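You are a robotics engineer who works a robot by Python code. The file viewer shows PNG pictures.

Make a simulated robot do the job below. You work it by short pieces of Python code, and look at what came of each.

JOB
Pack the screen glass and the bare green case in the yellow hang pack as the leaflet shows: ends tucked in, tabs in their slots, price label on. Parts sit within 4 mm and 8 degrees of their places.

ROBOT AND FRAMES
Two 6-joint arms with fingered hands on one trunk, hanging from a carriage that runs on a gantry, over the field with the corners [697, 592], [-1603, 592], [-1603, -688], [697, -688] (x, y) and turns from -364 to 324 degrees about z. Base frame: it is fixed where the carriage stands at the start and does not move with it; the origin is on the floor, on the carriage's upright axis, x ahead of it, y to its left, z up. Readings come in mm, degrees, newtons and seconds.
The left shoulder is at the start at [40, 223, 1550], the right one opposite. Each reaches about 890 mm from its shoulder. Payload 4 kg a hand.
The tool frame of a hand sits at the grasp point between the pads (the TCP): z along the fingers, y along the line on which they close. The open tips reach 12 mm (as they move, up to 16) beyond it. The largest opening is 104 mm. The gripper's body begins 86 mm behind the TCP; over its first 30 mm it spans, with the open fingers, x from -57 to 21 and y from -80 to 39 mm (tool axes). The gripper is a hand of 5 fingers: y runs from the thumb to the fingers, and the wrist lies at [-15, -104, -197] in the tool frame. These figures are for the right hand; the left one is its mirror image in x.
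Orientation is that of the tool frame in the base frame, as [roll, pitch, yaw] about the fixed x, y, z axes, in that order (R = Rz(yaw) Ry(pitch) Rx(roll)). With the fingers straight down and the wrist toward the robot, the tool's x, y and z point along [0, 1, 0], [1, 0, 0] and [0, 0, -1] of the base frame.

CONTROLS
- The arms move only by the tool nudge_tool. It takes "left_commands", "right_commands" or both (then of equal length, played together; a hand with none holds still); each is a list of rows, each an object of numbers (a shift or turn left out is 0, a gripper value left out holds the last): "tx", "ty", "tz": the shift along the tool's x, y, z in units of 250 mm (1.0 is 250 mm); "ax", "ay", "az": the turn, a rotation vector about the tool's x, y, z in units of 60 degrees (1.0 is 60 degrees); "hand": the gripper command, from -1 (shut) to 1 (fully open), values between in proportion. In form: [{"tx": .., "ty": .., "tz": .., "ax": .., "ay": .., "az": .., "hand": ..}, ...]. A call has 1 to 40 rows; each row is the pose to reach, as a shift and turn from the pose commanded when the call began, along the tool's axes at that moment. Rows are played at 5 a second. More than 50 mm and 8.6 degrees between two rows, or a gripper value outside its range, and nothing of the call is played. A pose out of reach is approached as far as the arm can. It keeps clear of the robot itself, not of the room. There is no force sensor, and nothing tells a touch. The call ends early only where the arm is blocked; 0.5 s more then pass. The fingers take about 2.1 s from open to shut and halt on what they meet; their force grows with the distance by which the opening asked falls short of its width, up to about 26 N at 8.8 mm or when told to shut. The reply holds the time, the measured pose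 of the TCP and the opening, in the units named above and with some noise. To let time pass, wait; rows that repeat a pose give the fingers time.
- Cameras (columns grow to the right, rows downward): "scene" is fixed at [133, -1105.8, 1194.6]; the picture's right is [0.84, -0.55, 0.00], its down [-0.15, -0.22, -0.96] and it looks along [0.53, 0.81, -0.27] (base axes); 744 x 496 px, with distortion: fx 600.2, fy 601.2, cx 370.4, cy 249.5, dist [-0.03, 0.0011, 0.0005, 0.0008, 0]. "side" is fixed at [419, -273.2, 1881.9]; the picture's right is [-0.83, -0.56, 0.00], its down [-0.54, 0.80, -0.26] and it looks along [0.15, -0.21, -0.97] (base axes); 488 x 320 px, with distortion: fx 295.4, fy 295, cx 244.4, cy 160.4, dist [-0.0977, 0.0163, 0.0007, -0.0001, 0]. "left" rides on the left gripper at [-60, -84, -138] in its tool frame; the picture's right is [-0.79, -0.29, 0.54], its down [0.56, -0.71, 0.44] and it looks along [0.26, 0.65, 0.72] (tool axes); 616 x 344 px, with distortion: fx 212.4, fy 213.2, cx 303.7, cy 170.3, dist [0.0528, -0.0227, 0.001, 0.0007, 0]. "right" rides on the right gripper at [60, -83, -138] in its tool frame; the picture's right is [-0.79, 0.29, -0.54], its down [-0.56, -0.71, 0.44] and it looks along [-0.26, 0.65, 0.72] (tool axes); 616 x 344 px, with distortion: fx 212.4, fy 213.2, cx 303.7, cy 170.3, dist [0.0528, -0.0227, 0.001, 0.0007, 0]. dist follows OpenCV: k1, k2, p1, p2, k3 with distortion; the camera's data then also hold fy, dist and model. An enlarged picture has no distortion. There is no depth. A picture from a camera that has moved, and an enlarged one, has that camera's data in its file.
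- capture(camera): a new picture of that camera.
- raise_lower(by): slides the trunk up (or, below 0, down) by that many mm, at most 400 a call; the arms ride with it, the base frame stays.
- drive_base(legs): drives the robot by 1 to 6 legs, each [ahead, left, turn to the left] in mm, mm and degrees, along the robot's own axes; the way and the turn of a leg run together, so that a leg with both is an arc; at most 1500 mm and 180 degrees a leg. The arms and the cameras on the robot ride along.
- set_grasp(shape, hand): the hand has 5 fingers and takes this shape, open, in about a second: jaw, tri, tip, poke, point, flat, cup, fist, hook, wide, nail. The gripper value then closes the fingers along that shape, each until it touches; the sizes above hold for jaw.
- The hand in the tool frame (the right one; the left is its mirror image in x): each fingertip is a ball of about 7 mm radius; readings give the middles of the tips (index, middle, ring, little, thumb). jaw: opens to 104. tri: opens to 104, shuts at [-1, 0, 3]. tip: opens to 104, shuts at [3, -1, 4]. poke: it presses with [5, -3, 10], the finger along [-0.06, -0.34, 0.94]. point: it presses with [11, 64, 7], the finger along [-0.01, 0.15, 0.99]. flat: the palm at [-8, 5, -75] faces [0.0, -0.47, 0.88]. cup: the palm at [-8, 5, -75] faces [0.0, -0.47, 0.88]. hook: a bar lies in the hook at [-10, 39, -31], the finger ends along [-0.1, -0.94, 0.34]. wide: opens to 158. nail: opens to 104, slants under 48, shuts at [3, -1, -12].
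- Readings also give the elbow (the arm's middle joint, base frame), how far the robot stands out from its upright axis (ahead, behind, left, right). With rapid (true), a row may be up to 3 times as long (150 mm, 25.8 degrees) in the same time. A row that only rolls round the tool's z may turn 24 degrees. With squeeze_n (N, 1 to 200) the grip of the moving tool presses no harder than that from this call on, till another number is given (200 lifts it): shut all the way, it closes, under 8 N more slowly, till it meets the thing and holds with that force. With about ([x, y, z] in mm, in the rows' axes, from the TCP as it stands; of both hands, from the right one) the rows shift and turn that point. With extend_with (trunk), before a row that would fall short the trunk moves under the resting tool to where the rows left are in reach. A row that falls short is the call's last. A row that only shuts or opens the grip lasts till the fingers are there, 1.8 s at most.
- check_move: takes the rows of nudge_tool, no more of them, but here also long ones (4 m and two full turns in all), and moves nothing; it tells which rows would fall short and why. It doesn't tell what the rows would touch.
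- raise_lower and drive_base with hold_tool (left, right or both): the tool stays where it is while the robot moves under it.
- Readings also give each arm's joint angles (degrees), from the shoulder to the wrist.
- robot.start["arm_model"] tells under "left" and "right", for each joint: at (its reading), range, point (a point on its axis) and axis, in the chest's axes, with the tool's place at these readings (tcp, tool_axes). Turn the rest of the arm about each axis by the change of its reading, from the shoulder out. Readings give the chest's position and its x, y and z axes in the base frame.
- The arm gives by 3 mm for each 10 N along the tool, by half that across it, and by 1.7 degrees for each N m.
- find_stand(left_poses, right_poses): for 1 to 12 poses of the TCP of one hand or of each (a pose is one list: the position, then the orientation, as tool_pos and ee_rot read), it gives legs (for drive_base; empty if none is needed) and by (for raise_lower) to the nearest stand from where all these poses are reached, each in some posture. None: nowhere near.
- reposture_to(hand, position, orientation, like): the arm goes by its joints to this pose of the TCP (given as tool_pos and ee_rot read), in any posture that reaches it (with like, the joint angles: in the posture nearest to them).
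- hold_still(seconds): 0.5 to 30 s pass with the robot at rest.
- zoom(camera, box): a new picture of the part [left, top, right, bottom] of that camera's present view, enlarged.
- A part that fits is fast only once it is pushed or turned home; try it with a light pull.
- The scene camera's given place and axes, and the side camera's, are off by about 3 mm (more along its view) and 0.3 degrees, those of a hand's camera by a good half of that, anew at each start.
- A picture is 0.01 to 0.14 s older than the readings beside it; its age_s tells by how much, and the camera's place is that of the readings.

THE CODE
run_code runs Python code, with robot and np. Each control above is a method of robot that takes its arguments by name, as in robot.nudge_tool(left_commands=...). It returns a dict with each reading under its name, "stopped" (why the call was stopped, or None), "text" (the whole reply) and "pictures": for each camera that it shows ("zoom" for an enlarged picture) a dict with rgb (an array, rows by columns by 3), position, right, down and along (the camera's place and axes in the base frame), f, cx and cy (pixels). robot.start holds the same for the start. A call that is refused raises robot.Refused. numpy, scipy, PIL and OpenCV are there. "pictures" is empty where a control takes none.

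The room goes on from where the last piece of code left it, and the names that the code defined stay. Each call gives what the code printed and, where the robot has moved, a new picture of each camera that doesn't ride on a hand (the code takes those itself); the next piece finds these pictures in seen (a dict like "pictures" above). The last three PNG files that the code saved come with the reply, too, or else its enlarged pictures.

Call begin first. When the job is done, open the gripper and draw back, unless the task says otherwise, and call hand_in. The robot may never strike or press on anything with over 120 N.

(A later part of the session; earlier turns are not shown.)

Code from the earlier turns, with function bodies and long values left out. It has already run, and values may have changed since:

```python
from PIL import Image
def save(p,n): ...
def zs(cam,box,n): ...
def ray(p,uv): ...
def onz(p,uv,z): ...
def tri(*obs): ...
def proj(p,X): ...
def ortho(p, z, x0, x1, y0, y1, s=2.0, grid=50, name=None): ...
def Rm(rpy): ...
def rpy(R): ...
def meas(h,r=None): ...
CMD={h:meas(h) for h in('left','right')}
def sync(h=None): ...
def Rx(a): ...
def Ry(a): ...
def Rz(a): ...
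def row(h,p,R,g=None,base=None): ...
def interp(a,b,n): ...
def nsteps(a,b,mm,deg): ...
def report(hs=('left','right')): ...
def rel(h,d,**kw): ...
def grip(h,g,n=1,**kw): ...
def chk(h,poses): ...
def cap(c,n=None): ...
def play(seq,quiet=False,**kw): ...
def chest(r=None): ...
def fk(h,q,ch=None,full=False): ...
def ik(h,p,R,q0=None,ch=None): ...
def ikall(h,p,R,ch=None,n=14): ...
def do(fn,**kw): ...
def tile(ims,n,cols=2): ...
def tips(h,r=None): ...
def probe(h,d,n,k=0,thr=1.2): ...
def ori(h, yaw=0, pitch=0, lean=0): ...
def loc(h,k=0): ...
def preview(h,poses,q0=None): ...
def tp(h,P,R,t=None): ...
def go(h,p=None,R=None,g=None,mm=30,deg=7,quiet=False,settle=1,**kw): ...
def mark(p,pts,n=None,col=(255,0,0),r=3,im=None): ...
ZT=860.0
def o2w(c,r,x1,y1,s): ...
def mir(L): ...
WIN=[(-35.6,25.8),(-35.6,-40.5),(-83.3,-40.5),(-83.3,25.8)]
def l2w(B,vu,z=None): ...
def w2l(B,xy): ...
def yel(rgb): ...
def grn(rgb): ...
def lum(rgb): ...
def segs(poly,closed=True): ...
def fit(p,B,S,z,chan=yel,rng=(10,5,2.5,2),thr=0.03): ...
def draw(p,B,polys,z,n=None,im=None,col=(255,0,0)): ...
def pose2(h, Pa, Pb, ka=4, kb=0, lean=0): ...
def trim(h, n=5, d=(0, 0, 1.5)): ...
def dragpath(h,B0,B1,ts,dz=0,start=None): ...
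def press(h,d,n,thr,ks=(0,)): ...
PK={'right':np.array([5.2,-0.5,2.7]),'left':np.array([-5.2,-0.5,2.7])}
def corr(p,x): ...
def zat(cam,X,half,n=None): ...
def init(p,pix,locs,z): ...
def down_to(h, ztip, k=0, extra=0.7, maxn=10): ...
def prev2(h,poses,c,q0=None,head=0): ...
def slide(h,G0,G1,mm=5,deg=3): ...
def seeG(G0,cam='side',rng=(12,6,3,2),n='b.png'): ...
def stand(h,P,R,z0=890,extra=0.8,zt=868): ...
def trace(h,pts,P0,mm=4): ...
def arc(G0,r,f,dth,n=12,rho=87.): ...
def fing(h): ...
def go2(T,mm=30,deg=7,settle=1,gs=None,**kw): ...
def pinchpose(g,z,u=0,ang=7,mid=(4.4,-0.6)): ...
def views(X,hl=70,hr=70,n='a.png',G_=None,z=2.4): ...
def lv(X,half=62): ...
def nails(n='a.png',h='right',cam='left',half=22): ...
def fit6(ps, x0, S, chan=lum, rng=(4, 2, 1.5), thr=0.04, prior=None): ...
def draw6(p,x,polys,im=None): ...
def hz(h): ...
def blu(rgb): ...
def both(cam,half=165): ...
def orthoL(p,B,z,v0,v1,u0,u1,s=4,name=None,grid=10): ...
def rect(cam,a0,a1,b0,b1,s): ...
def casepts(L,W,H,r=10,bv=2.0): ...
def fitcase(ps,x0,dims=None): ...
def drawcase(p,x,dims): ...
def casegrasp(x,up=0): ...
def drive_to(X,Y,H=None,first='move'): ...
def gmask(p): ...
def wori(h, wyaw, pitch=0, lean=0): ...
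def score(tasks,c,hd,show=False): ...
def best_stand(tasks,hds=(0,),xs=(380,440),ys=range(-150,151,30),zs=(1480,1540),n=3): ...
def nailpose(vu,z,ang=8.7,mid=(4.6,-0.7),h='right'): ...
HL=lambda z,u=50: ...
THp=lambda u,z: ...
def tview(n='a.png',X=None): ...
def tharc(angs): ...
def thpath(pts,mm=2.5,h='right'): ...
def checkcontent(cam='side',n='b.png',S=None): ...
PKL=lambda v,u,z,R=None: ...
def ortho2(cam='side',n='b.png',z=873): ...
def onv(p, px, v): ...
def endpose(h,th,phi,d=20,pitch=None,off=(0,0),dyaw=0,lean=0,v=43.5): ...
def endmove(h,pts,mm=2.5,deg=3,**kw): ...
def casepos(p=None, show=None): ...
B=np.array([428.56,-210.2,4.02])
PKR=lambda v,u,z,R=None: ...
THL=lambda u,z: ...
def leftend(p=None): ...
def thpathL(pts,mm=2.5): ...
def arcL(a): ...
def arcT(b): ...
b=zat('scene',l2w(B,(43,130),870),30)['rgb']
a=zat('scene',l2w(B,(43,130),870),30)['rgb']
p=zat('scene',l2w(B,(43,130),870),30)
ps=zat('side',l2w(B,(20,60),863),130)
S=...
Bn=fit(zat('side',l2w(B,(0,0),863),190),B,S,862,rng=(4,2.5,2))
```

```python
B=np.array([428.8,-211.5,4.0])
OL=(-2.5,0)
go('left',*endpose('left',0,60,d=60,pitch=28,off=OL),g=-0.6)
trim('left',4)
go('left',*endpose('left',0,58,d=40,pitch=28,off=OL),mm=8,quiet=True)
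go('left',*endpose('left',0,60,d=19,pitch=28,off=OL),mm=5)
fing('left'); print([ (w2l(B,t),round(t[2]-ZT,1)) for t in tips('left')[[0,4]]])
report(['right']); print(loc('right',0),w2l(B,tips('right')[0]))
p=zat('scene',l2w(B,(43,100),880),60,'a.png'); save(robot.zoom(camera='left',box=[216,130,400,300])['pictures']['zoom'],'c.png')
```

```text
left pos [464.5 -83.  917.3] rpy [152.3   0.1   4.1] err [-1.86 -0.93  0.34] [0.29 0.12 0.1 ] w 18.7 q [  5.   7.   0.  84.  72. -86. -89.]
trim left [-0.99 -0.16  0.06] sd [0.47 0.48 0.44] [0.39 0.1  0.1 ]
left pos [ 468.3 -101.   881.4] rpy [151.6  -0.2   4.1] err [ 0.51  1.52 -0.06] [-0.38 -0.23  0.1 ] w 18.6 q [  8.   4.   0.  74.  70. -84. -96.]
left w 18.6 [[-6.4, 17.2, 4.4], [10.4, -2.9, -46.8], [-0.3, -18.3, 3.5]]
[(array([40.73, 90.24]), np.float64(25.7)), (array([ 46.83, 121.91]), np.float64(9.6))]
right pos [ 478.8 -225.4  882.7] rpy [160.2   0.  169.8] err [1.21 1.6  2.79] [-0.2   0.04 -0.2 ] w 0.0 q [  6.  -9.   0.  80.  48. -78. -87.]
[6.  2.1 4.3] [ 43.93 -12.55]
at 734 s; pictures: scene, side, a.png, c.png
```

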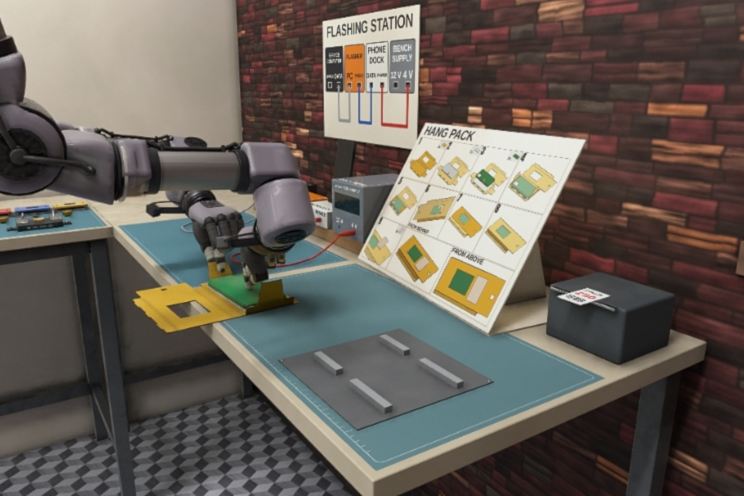

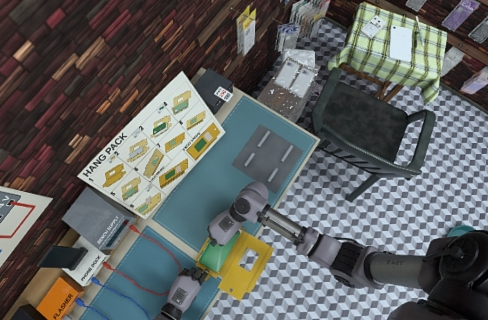

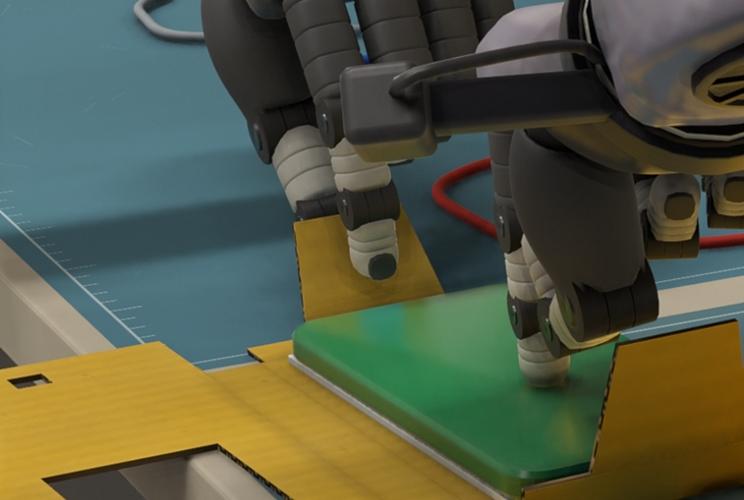

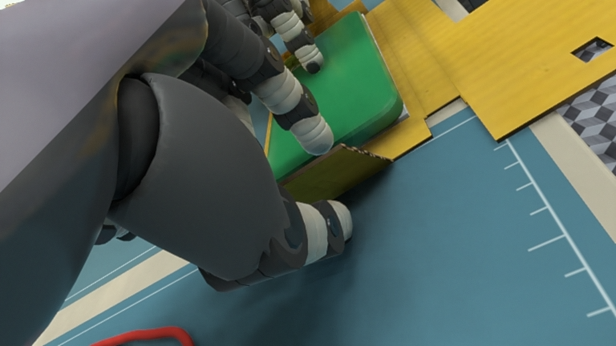

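```python
go('right',CMD['right'][0]+[0,0,-0.7],quiet=True)
grip('left',-0.85,2,quiet=True); grip('left',-1,4); fing('left')
endmove('left',[(0,62),(10,70),(20,76),(32,80)],d=19,off=OL)
a=zat('scene',l2w(B,(43,90),880),60)['rgb']
endmove('left',[(45,81),(55,81),(65,81)],d=19,off=OL)
report(['right'])
p=zat('scene',l2w(B,(43,90),880),60); tile([a,p['rgb']],'a.png',1); save(robot.zoom(camera='left',box=[216,130,400,300])['pictures']['zoom'],'c.png')
```

```text
left pos [ 468.2 -101.3  881.6] rpy [151.6  -0.1   4.3] err [0.41 1.22 0.14] [-0.39 -0.13  0.3 ] w 0.0 q [  8.   4.   0.  74.  70. -84. -96.]
left w 0.0 [[-6.7, 4.3, 3.9], [10.0, -3.7, -58.1], [-0.5, -6.5, 4.4]]
left pos [ 467.5 -111.3  891.1] rpy [169.7  -0.1   4.5] err [-0.96  0.81 -0.14] [-0.29 -0.12  0.5 ] w 0.0 q [  5.  -6.   0.  86.  42. -87. -86.]
left w 0.0 [[-6.7, 4.3, 3.9], [10.0, -3.7, -58.1], [1.0, -5.7, 2.9]]
[(array([38.94, 92.27]), 28.0), (array([ 46.56, 102.35]), 27.2)]
left pos [ 468.4 -117.5  895. ] rpy [170.7  -0.2   4.3] err [-0.51  0.95 -1.56] [-0.28 -0.22  0.3 ] w 0.0 q [  5.  -7.   0.  87.  39. -88. -85.]
left w 0.0 [[-6.7, 4.3, 3.9], [10.0, -3.7, -58.1], [-0.1, -6.8, 2.9]]
[(array([39.4, 86.1]), 31.8), (array([45.94, 97.25]), 31.0)]
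right pos [ 478.6 -227.5  882. ] rpy [159.9   0.1 169.8] err [ 1.01 -0.5   2.79] [ 0.08 -0.12 -0.2 ] w 0.0 q [  6.  -9.   0.  80.  49. -78. -87.]
at 741 s; pictures: scene, side, a.png, c.png
```

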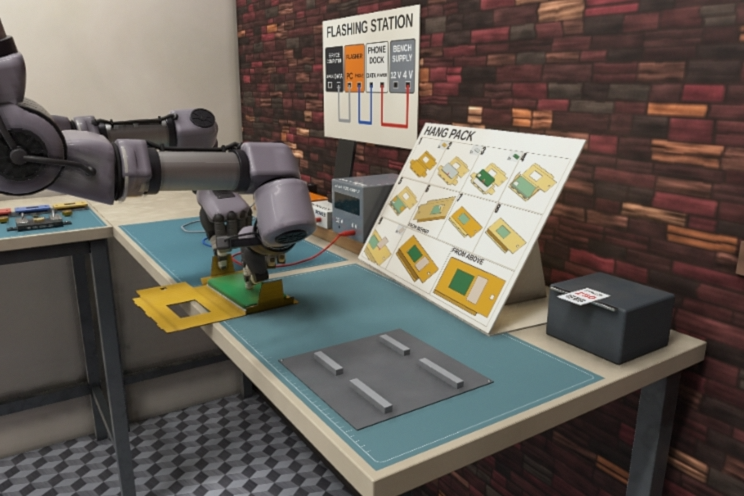

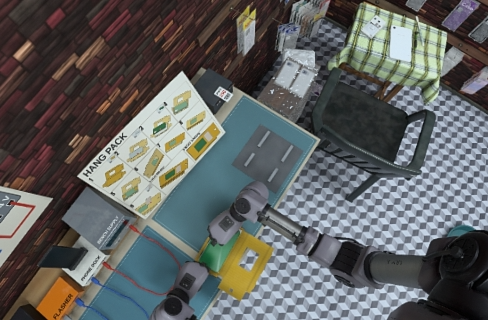

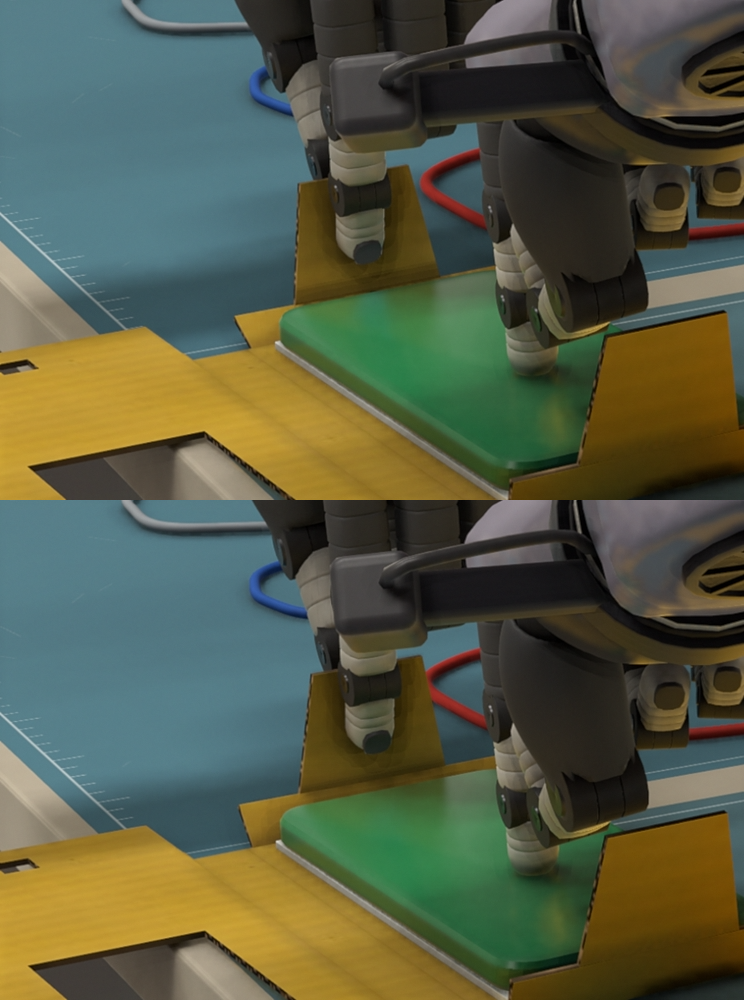

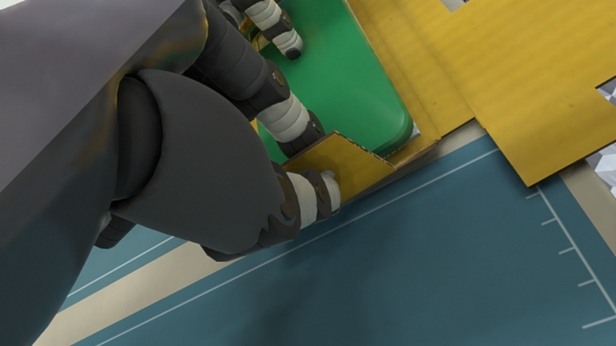

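```python
endmove('left',[(78,81),(90,81),(104,80)],d=19,off=(-2.5,-0.7))
report(['right'])
p=zat('scene',l2w(B,(43,90),880),60,'a.png'); pl=robot.zoom(camera='left',box=[266,140,400,260])['pictures']['zoom']; save(pl,'c.png')
```

```text
left pos [ 470.3 -126.1  896.6] rpy [169.9  -0.2   4. ] err [ 0.77  1.23 -0.11] [-0.09 -0.21 -0.  ] w 0.0 q [  5.  -8.   0.  87.  39. -88. -85.]
left w 0.0 [[-5.8, 4.1, 4.1], [10.0, -3.7, -58.1], [-0.1, -6.8, 2.9]]
[(array([41.57, 77.54]), 33.3), (array([47.27, 88.48]), 32.6)]
right pos [ 478.6 -225.9  882.4] rpy [159.9   0.1 169.8] err [1.01 1.1  3.19] [ 0.08 -0.12 -0.2 ] w 0.0 q [  6.  -9.   0.  80.  48. -78. -87.]
at 743 s; pictures: scene, side, a.png, c.png
```

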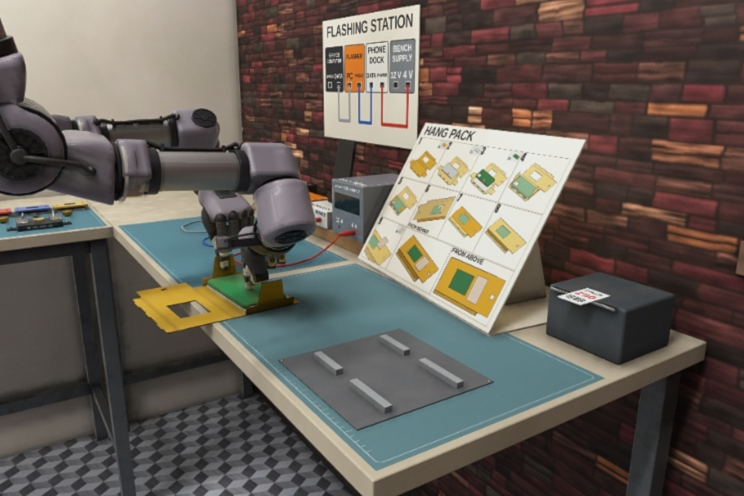

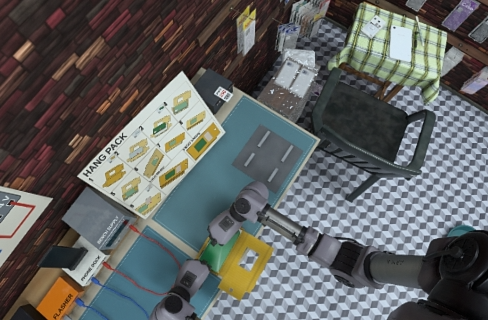

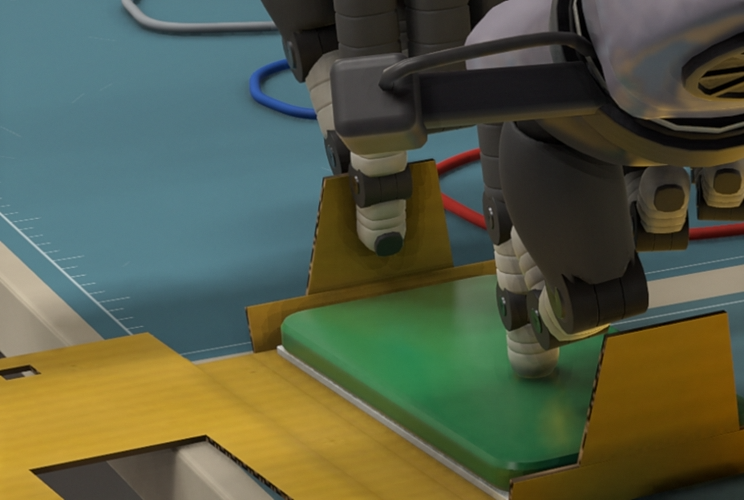

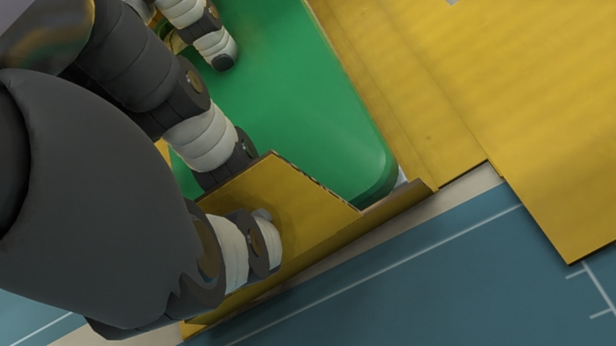

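```python
print(onv(p,(249,307),2),onv(p,(255,351),2),onv(p,(308,294),20.5),onv(p,(326,177),26.5))
endmove('left',[(104,80)],d=19,off=(-8.5,-1.0))
report(['right'])
p=zat('scene',l2w(B,(43,90),880),60,'a.png'); pl=robot.zoom(camera='left',box=[266,140,400,260])['pictures']['zoom']; save(pl,'c.png')
```

```text
[85.14 14.83] [83.01  2.02] [86.63 14.83] [81.88 50.44]
left pos [ 470.8 -130.8  897.4] rpy [170.   -0.2   4. ] err [0.85 2.52 0.99] [ 0.01 -0.2  -0.  ] w 0.0 q [  5.  -9.   0.  87.  38. -88. -85.]
left w 0.0 [[-5.8, 4.1, 4.1], [10.0, -3.7, -58.1], [-0.1, -6.8, 2.9]]
[(array([41.74, 72.82]), 34.1), (array([47.44, 83.77]), 33.4)]
right pos [ 478.6 -226.   882.4] rpy [160.2  -0.1 169.8] err [1.01 1.   3.19] [-0.18  0.13 -0.2 ] w 0.0 q [  6.  -9.   0.  80.  48. -78. -87.]
at 744 s; pictures: scene, side, a.png, c.png
```

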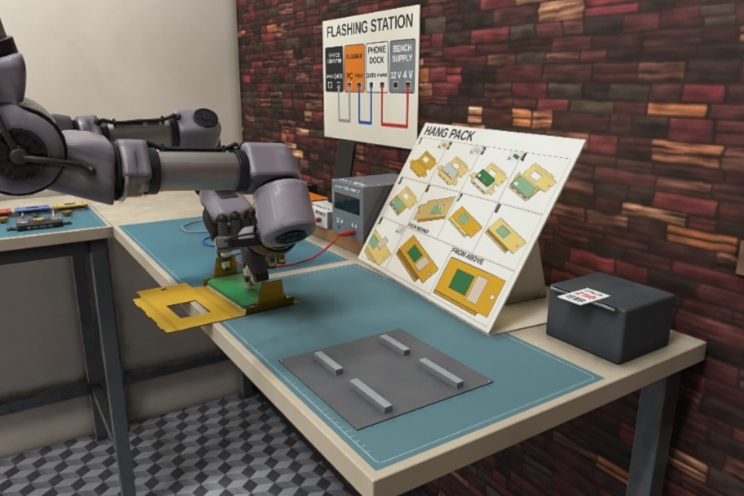

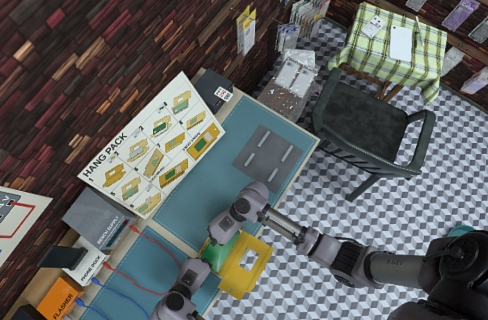

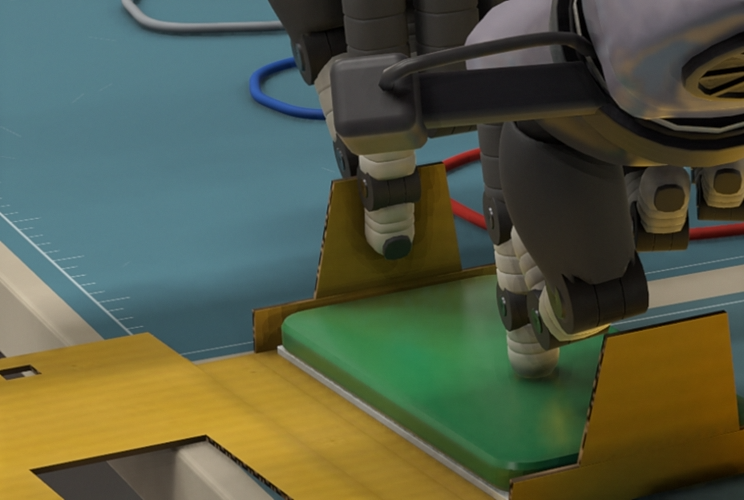

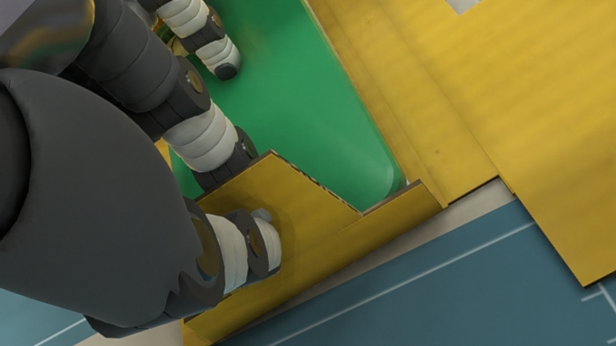

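```python
print(onv(p,(255,310),2),onv(p,(256,351),2))
endmove('left',[(104,80)],d=19,off=(-13.0,-1.8))
report(['right'])
p=zat('scene',l2w(B,(43,90),880),60,'a.png'); pl=robot.zoom(camera='left',box=[266,140,400,260])['pictures']['zoom']; save(pl,'c.png')
```

```text
[80.6  15.12] [82.22  2.24]
left pos [ 470.6 -134.8  897.1] rpy [170.2  -0.1   4. ] err [0.34 3.01 1.49] [ 0.21 -0.09  0.  ] w 0.0 q [  6. -10.   0.  86.  37. -88. -85.]
left w 0.0 [[-5.8, 4.1, 4.1], [10.0, -3.7, -58.1], [0.0, -7.7, 2.9]]
[(array([41.25, 68.86]), 33.7), (array([47.06, 80.69]), 32.9)]
right pos [ 478.8 -226.   882.5] rpy [160.2  -0.1 169.8] err [1.21 1.   3.29] [-0.18  0.13 -0.2 ] w 0.0 q [  6.  -8.   0.  80.  48. -78. -87.]
at 745 s; pictures: scene, side, a.png, c.png
```

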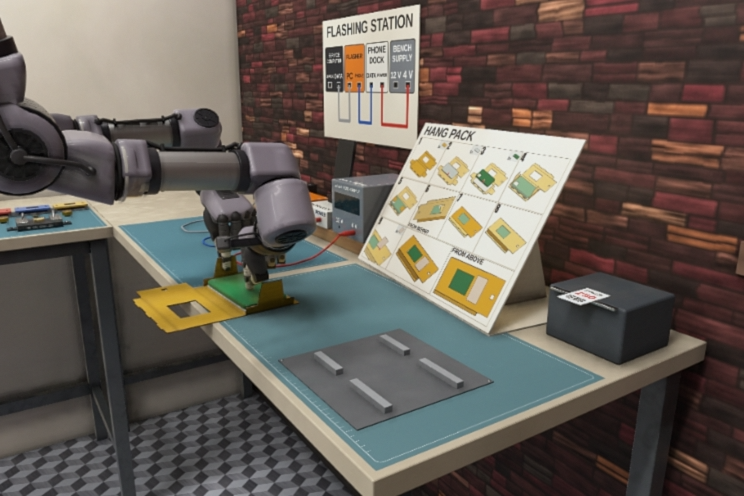

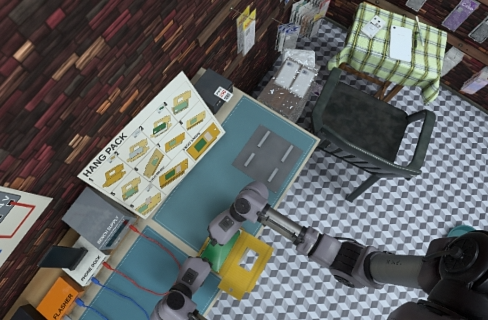

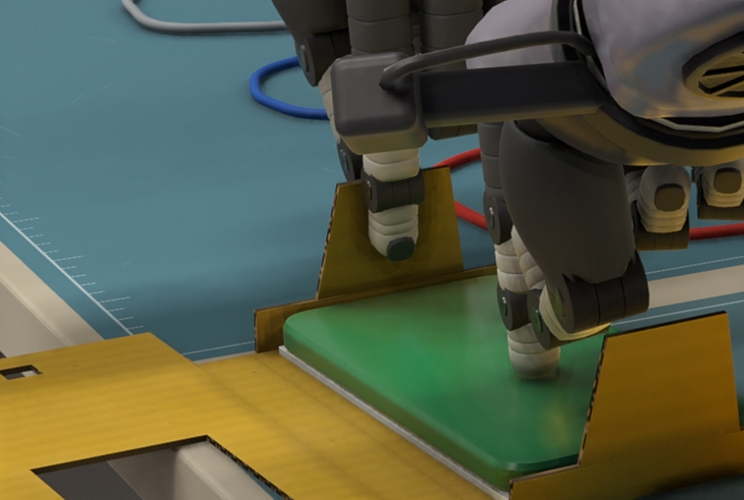

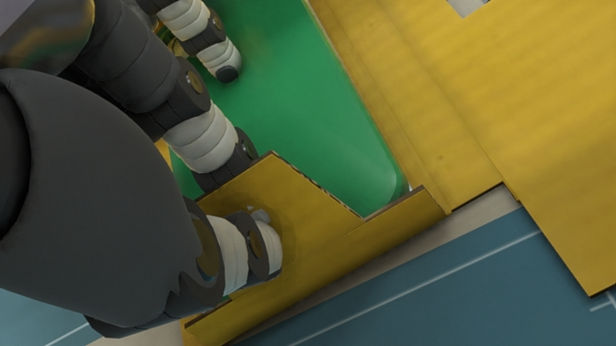

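```python
endmove('left',[(104,80)],d=19,off=(-7.0,-1.0))
def hd(v,u,z,mm=1.5):
    go('right',*PKR(v,u,z),mm=mm,quiet=True); t=tips('right')[0]; print('hold',w2l(B,t),round(t[2],1),loc('right',0),meas('right')[0]-CMD['right'][0])
print(w2l(B,CMD['right'][0]+CMD['right'][1]@PK['right']))
def crop(p,box,s=3): return np.array(Image.fromarray(p['rgb'][box[1]:box[3],box[0]:box[2]]).resize(((box[2]-box[0])*s,(box[3]-box[1])*s),Image.BICUBIC))
V=lambda: crop(zat('scene',l2w(B,(43,90),880),60),(230,280,350,380),4)
ims=[V()]
hd(42.6,-20,878); ims.append(V())
hd(42.6,-23,878); ims.append(V())
tile(ims,'a.png',3)
pl=robot.zoom(camera='left',box=[266,140,400,260])['pictures']['zoom']; save(pl,'c.png')
```

```text
left pos [ 471.6 -130.6  897.6] rpy [169.8  -0.2   4.1] err [1.76 1.22 1.19] [-0.19 -0.21  0.1 ] w 0.0 q [  6.  -9.   0.  87.  38. -88. -85.]
left w 0.0 [[-5.8, 4.1, 4.1], [10.0, -3.7, -58.1], [-0.5, -6.7, 3.4]]
[(array([42.56, 72.95]), 34.3), (array([47.84, 83.71]), 33.1)]
[ 42.66 -17.17]
hold [ 43.12 -14.35] 878.7 [6.3 4.4 4.8] [0.27 0.23 0.99]
hold [ 43.89 -19.86] 879.8 [5.  0.  3.2] [0.76 2.62 2.09]
at 748 s; pictures: scene, side, a.png, c.png
```

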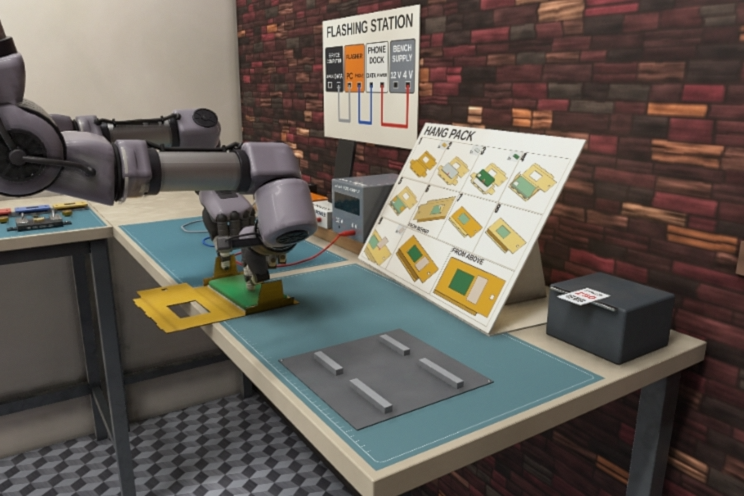

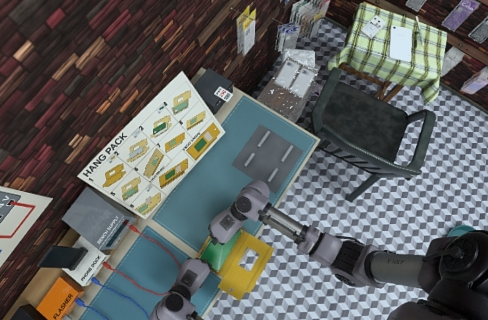

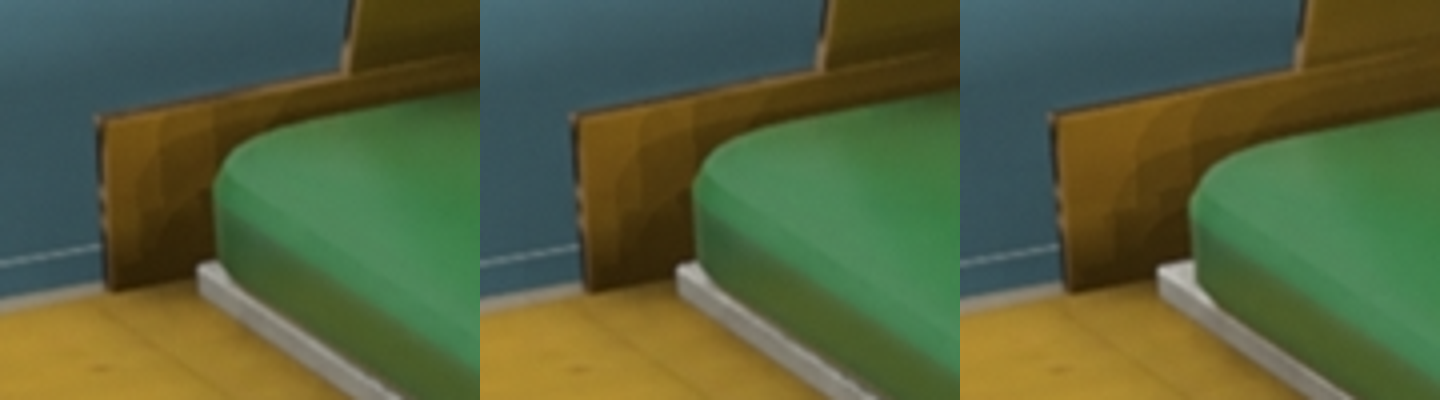

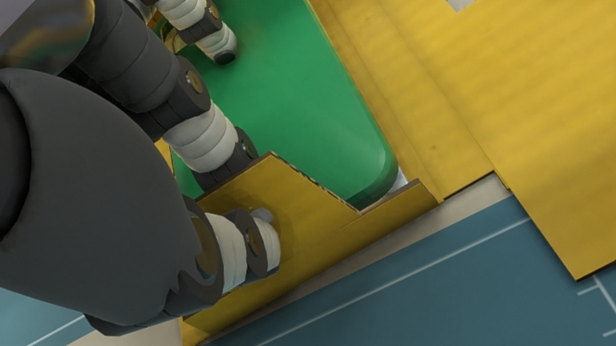

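```python
hd(42.6,-23,877)
endmove('left',[(104,80)],d=19,off=(-13.2,-1.8))
p=zat('scene',l2w(B,(43,90),880),60); ims=[crop(p,(230,280,350,380),4)]
Image.fromarray(ims[0]).save('a.png')
pl=robot.zoom(camera='left',box=[266,140,400,260])['pictures']['zoom']; save(pl,'c.png')
```

```text
hold [ 43.17 -23.66] 879.1 [ 5.2 -1.8  2.2] [0.86 0.72 2.09]
left pos [ 470.8 -136.2  896.9] rpy [169.8  -0.2   4. ] err [0.53 1.81 1.29] [-0.19 -0.21 -0.  ] w 0.0 q [  6. -10.   0.  86.  37. -88. -85.]
left w 0.0 [[-5.8, 4.1, 4.1], [10.0, -3.7, -58.1], [-0.5, -6.7, 3.4]]
[(array([41.36, 67.43]), 33.6), (array([46.67, 78.18]), 32.4)]
at 750 s; pictures: scene, side, a.png, c.png
```

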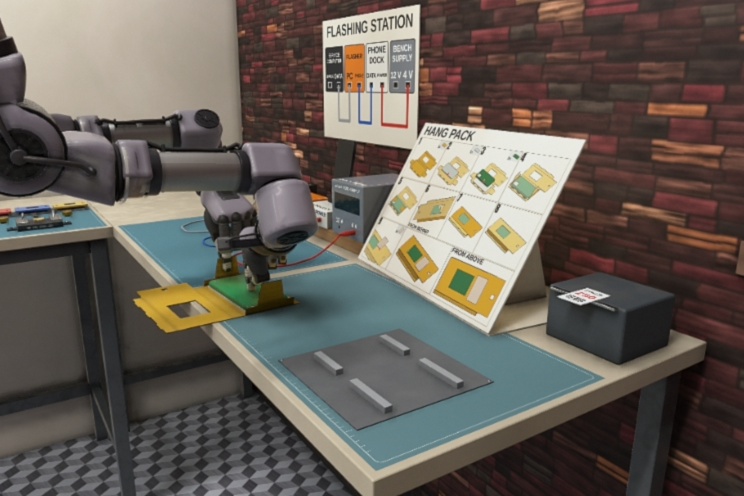

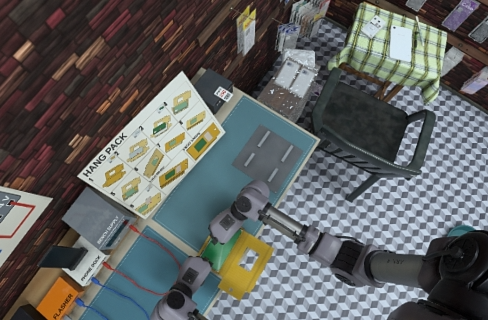

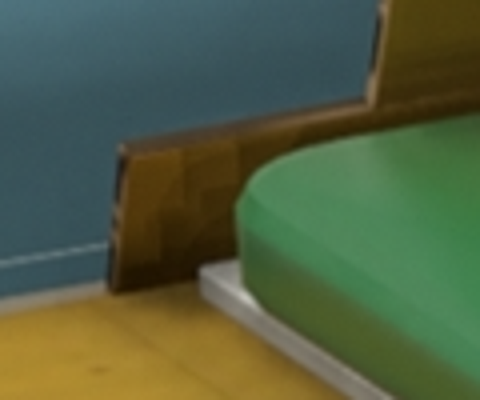

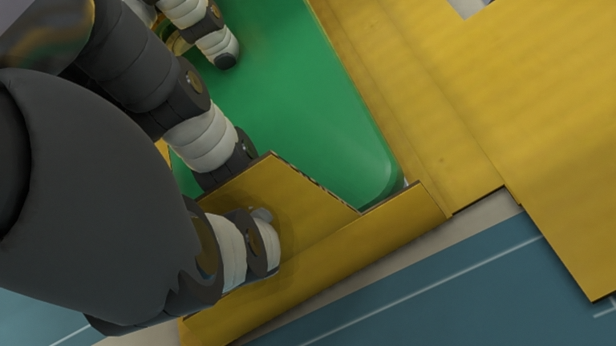

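```python
print(onv(p,(261.3,316.5),2),onv(p,(259.5,353),2))
endmove('left',[(104,80)],d=19,off=(-3.5,-0.7))
grip('left',-0.5,3,quiet=True)
go('left',*endpose('left',85,76,d=60,pitch=12,off=OL),mm=8,quiet=True)
go('left',*endpose('left',85,50,d=110,pitch=20,off=OL),quiet=True)
go('right',*PKR(42.6,-23,884),mm=2,quiet=True)
go('right',*PKR(42.6,-23,935),mm=15,quiet=True)
go('right',*PKR(42.6,-160,965),quiet=True)
Bn=checkcontent('side'); p=zat('scene',l2w(B,(20,0),870),170,'a.png')
```

```text
[76.06 14.36] [79.59  2.35]
left pos [ 472.1 -128.1  895.9] rpy [169.7  -0.2   4. ] err [ 2.5   0.23 -0.81] [-0.29 -0.22 -0.  ] w 0.0 q [  5.  -8.   0.  87.  39. -88. -85.]
left w 0.0 [[-6.3, 4.0, 4.3], [10.0, -3.7, -58.1], [0.0, -6.7, 2.7]]
[(array([42.72, 75.47]), 32.4), (array([49.03, 86.29]), 32.0)]
fit [ 428.65 -212.48    3.47] n 256 of 310 med 0.21
at 760 s; pictures: scene, side, b.png, a.png
```

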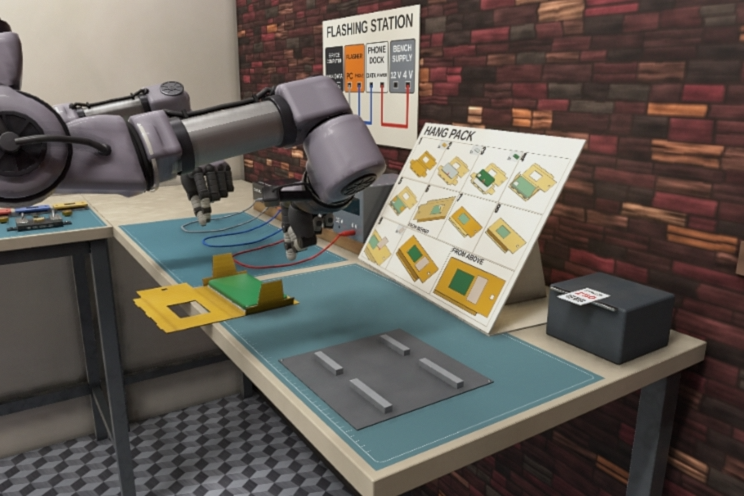

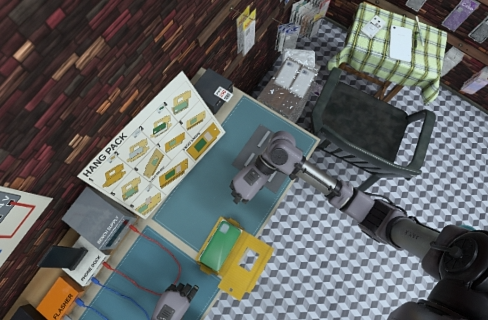

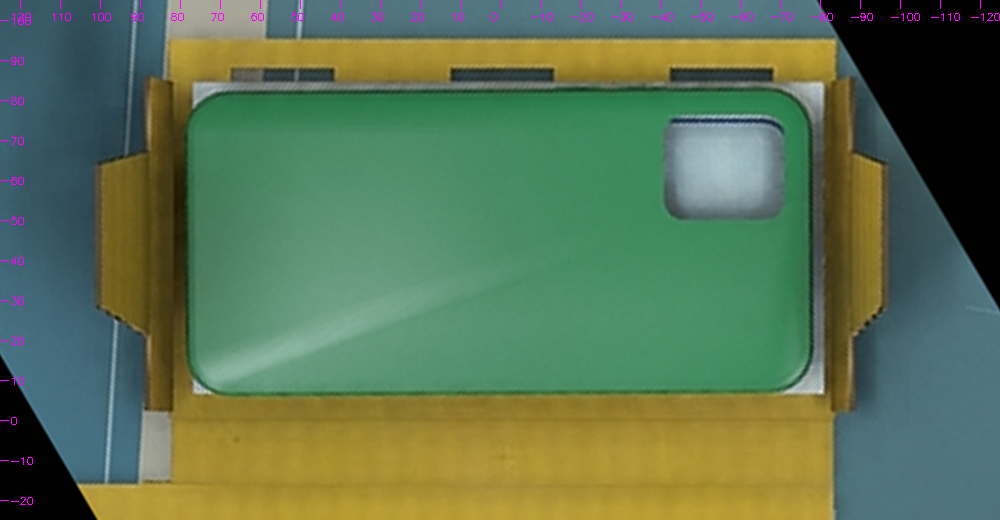

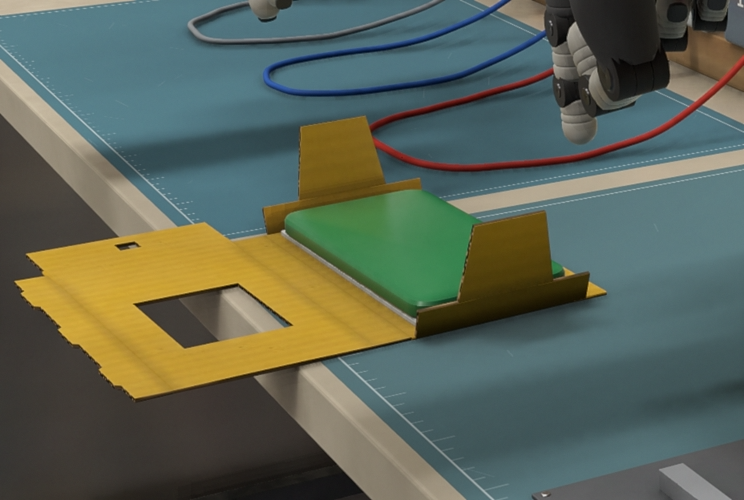

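```python
B=np.array([428.65,-212.8,3.47])
do('set_grasp',shape='poke',hand='left')
RRk=wori('right',B[2]+84,20); RLk=wori('left',B[2]-86,20)
BIAS={'left':-2.2,'right':0.0}
def both(uo,z,v=43.5): return {'left':PKL(v,uo+BIAS['left'],ZT+z),'right':PKR(v,-uo,ZT+z)}
def path2(pts,mm=3,quiet=False):
    seq={'left':[],'right':[]}; cur=dict(CMD)
    for a in pts:
        b=both(*a); n=max(nsteps(cur[h],b[h],mm,6) for h in seq)
        for h in seq: seq[h]+=interp(cur[h],b[h],n); cur[h]=b[h]
    for h in seq: seq[h].append(seq[h][-1])
    play(seq,quiet=quiet)
    if not quiet:
        for h in seq: t=tips(h)[0]; print(h,w2l(B,t),round(t[2]-ZT,1),loc(h,0))
for h in ('left','right'): chk(h,[both(*a)[h] for a in [(115,70),(115,40),(60,30),(72,23)]])
path2([(118,75)],mm=25,quiet=True)
path2([(113,41)],mm=8)
p=zat('scene',l2w(B,(20,0),885),170,'a.png')
```

```text
every row is in reach
left fingertips at the last pose, as now bent (base frame): [[468.0, -144.0, 883.0], [481.0, -119.0, 924.0], [496.0, -111.0, 931.0], [511.0, -105.0, 936.0], [460.0, -127.0, 919.0]]
every row is in reach
right fingertips at the last pose, as now bent (base frame): [[476.0, -282.0, 882.0], [490.0, -303.0, 928.0], [506.0, -310.0, 936.0], [521.0, -315.0, 940.0], [474.0, -300.0, 923.0]]
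left pos [470.  -96.7 903.4] rpy [159.9  -0.2   7.3] err [-0.46  1.74 -0.31] [-0.07 -0.21 -0.17] w 0.0 q [  4.   2.   0.  87.  58. -84. -85.]
right pos [ 483.4 -322.8  904.3] rpy [159.9   0.  177.1] err [-0.68  0.84  0.59] [ 0.1  -0.   -0.37] w 0.0 q [  9.   4.   0.  80.  61. -88. -89.]
left [ 43.18 112.18] 41.0 [-5.2  0.   2.5]
right [  43.1  -112.74] 41.6 [ 4.9 -1.1  2.5]
at 765 s; pictures: scene, side, a.png
```

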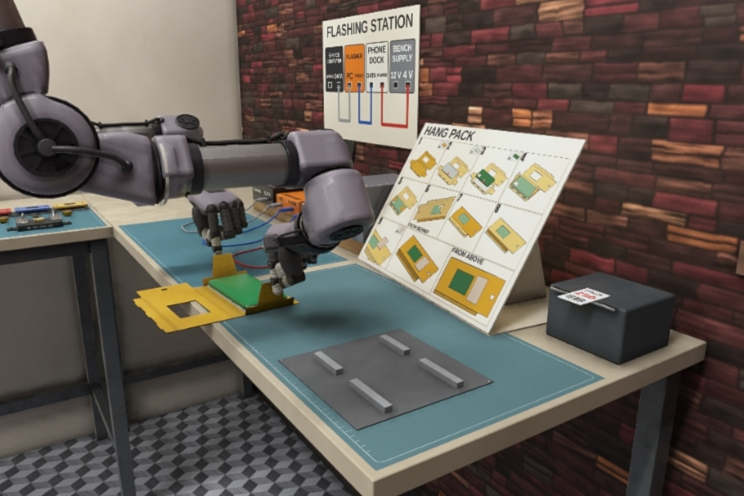

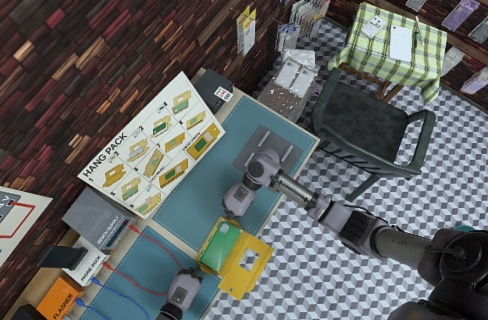

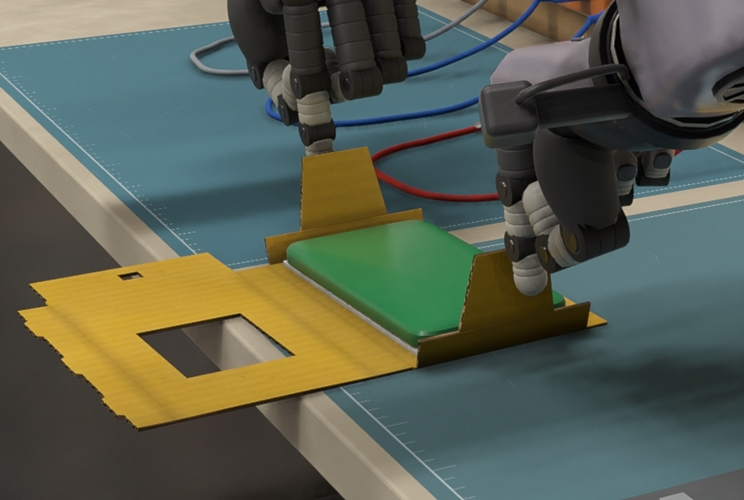

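```python
BIAS['left']=-3.0
path2([(102,40),(90.5,40),(81.4,41),(72.4,39.4)],mm=3)
p=zat('scene',l2w(B,(20,0),885),170,'a.png')
```

```text
left pos [ 472.5 -138.5  903.3] rpy [159.9  -0.2   7.3] err [-0.47  1.27  1.19] [-0.07 -0.21 -0.17] w 0.0 q [  4.  -4.   0.  86.  52. -83. -86.]
right pos [ 481.9 -284.4  902.3] rpy [159.9   0.  177.1] err [ 0.27 -1.28  0.19] [ 0.1  -0.   -0.37] w 0.0 q [  9.  -1.   0.  81.  56. -87. -89.]
left [43.14 70.31] 40.9 [-5.2  0.   2.5]
right [ 43.93 -74.32] 39.6 [ 4.9 -1.1  2.5]
at 769 s; pictures: scene, side, a.png
```

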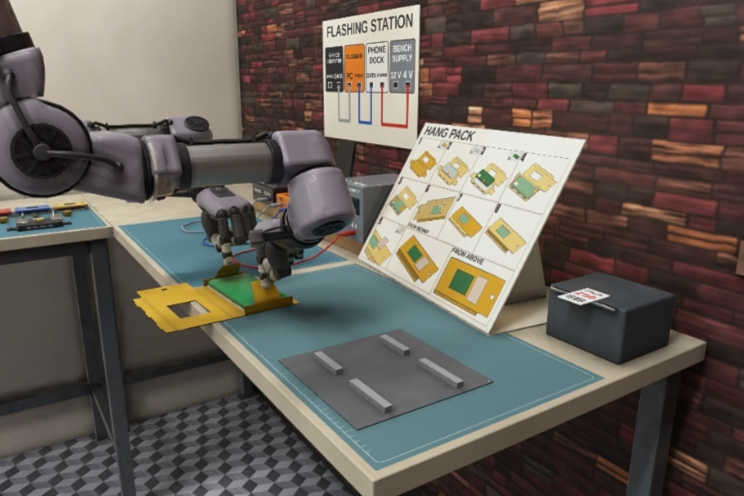

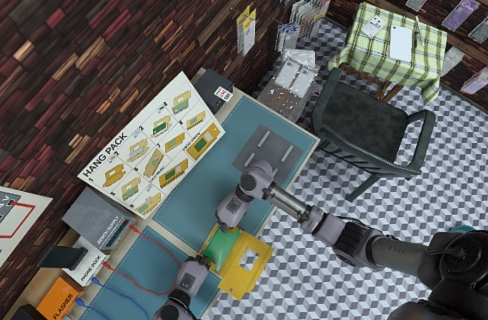

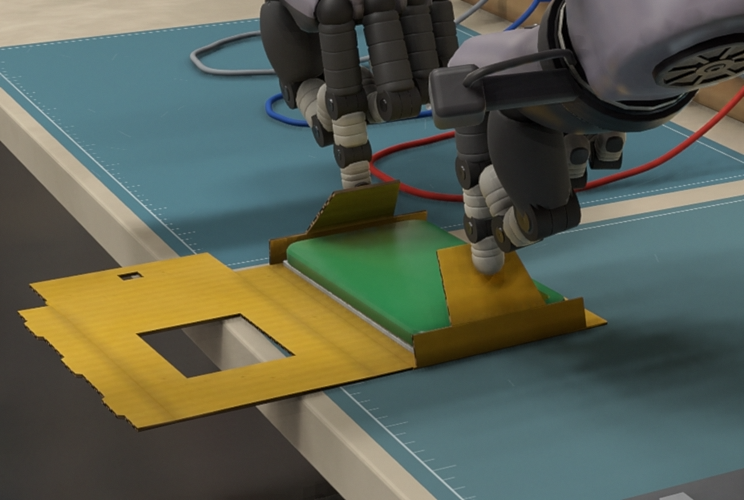

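```python
path2([(66,35),(64,30),(67,26.5),(71,24.3)],mm=2.5)
a=zat('scene',l2w(B,(43,-70),875),50)['rgb']; b=zat('scene',l2w(B,(43,70),875),50)['rgb']; tile([a,b],'a.png',1)
```

```text
left pos [ 473.3 -141.8  887. ] rpy [159.9  -0.2   7.3] err [ 0.25 -0.63 -0.01] [-0.07 -0.21 -0.17] w 0.0 q [  5.  -4.   0.  82.  53. -82. -88.]
right pos [ 481.6 -282.4  888.1] rpy [159.9   0.  177.1] err [ 0.06 -0.68  1.09] [ 0.1  -0.   -0.37] w 0.0 q [ 10.  -1.   0.  77.  56. -86. -91.]
left [43.74 66.96] 24.6 [-5.2  0.   2.5]
right [ 43.75 -72.31] 25.4 [ 4.9 -1.1  2.5]
at 772 s; pictures: scene, side, a.png
```

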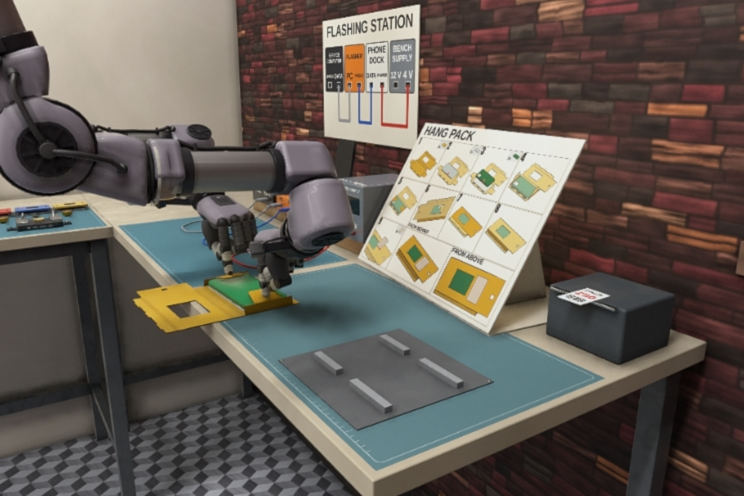

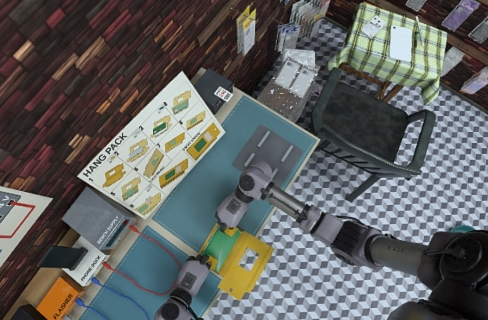

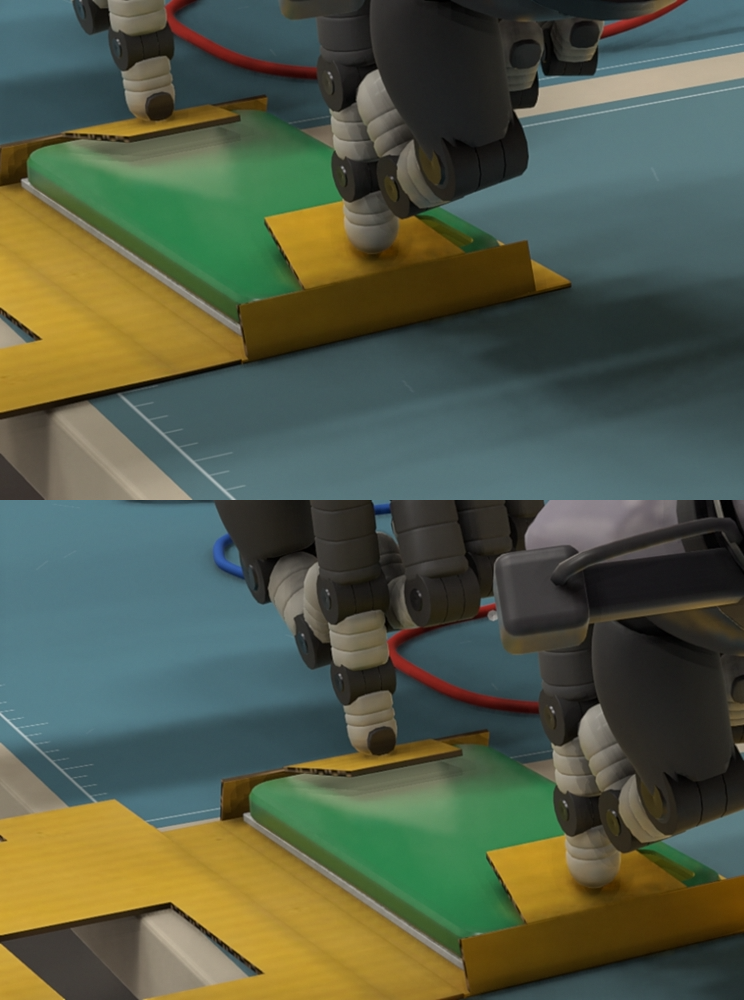

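```python
path2([(74,22.9),(77,22.0)],mm=1.5)
a=zat('scene',l2w(B,(43,-70),875),50)['rgb']; b=zat('scene',l2w(B,(43,70),875),50)['rgb']; tile([a,b],'a.png',1)
```

```text
left pos [ 472.4 -134.4  884. ] rpy [159.9  -0.2   7.3] err [-0.29  0.78 -0.71] [-0.07 -0.21 -0.17] w 0.0 q [  5.  -4.   0.  82.  54. -81. -88.]
right pos [ 481.7 -287.2  885.6] rpy [159.9  -0.1 177.1] err [-0.21  0.51  0.89] [ 0.1   0.1  -0.37] w 0.0 q [ 10.  -0.   0.  76.  57. -86. -92.]
left [43.2  72.82] 20.8 [-5.4  1.2  3.8]
right [ 43.55 -76.24] 22.9 [ 5.  -0.3  2.8]
at 774 s; pictures: scene, side, a.png
```

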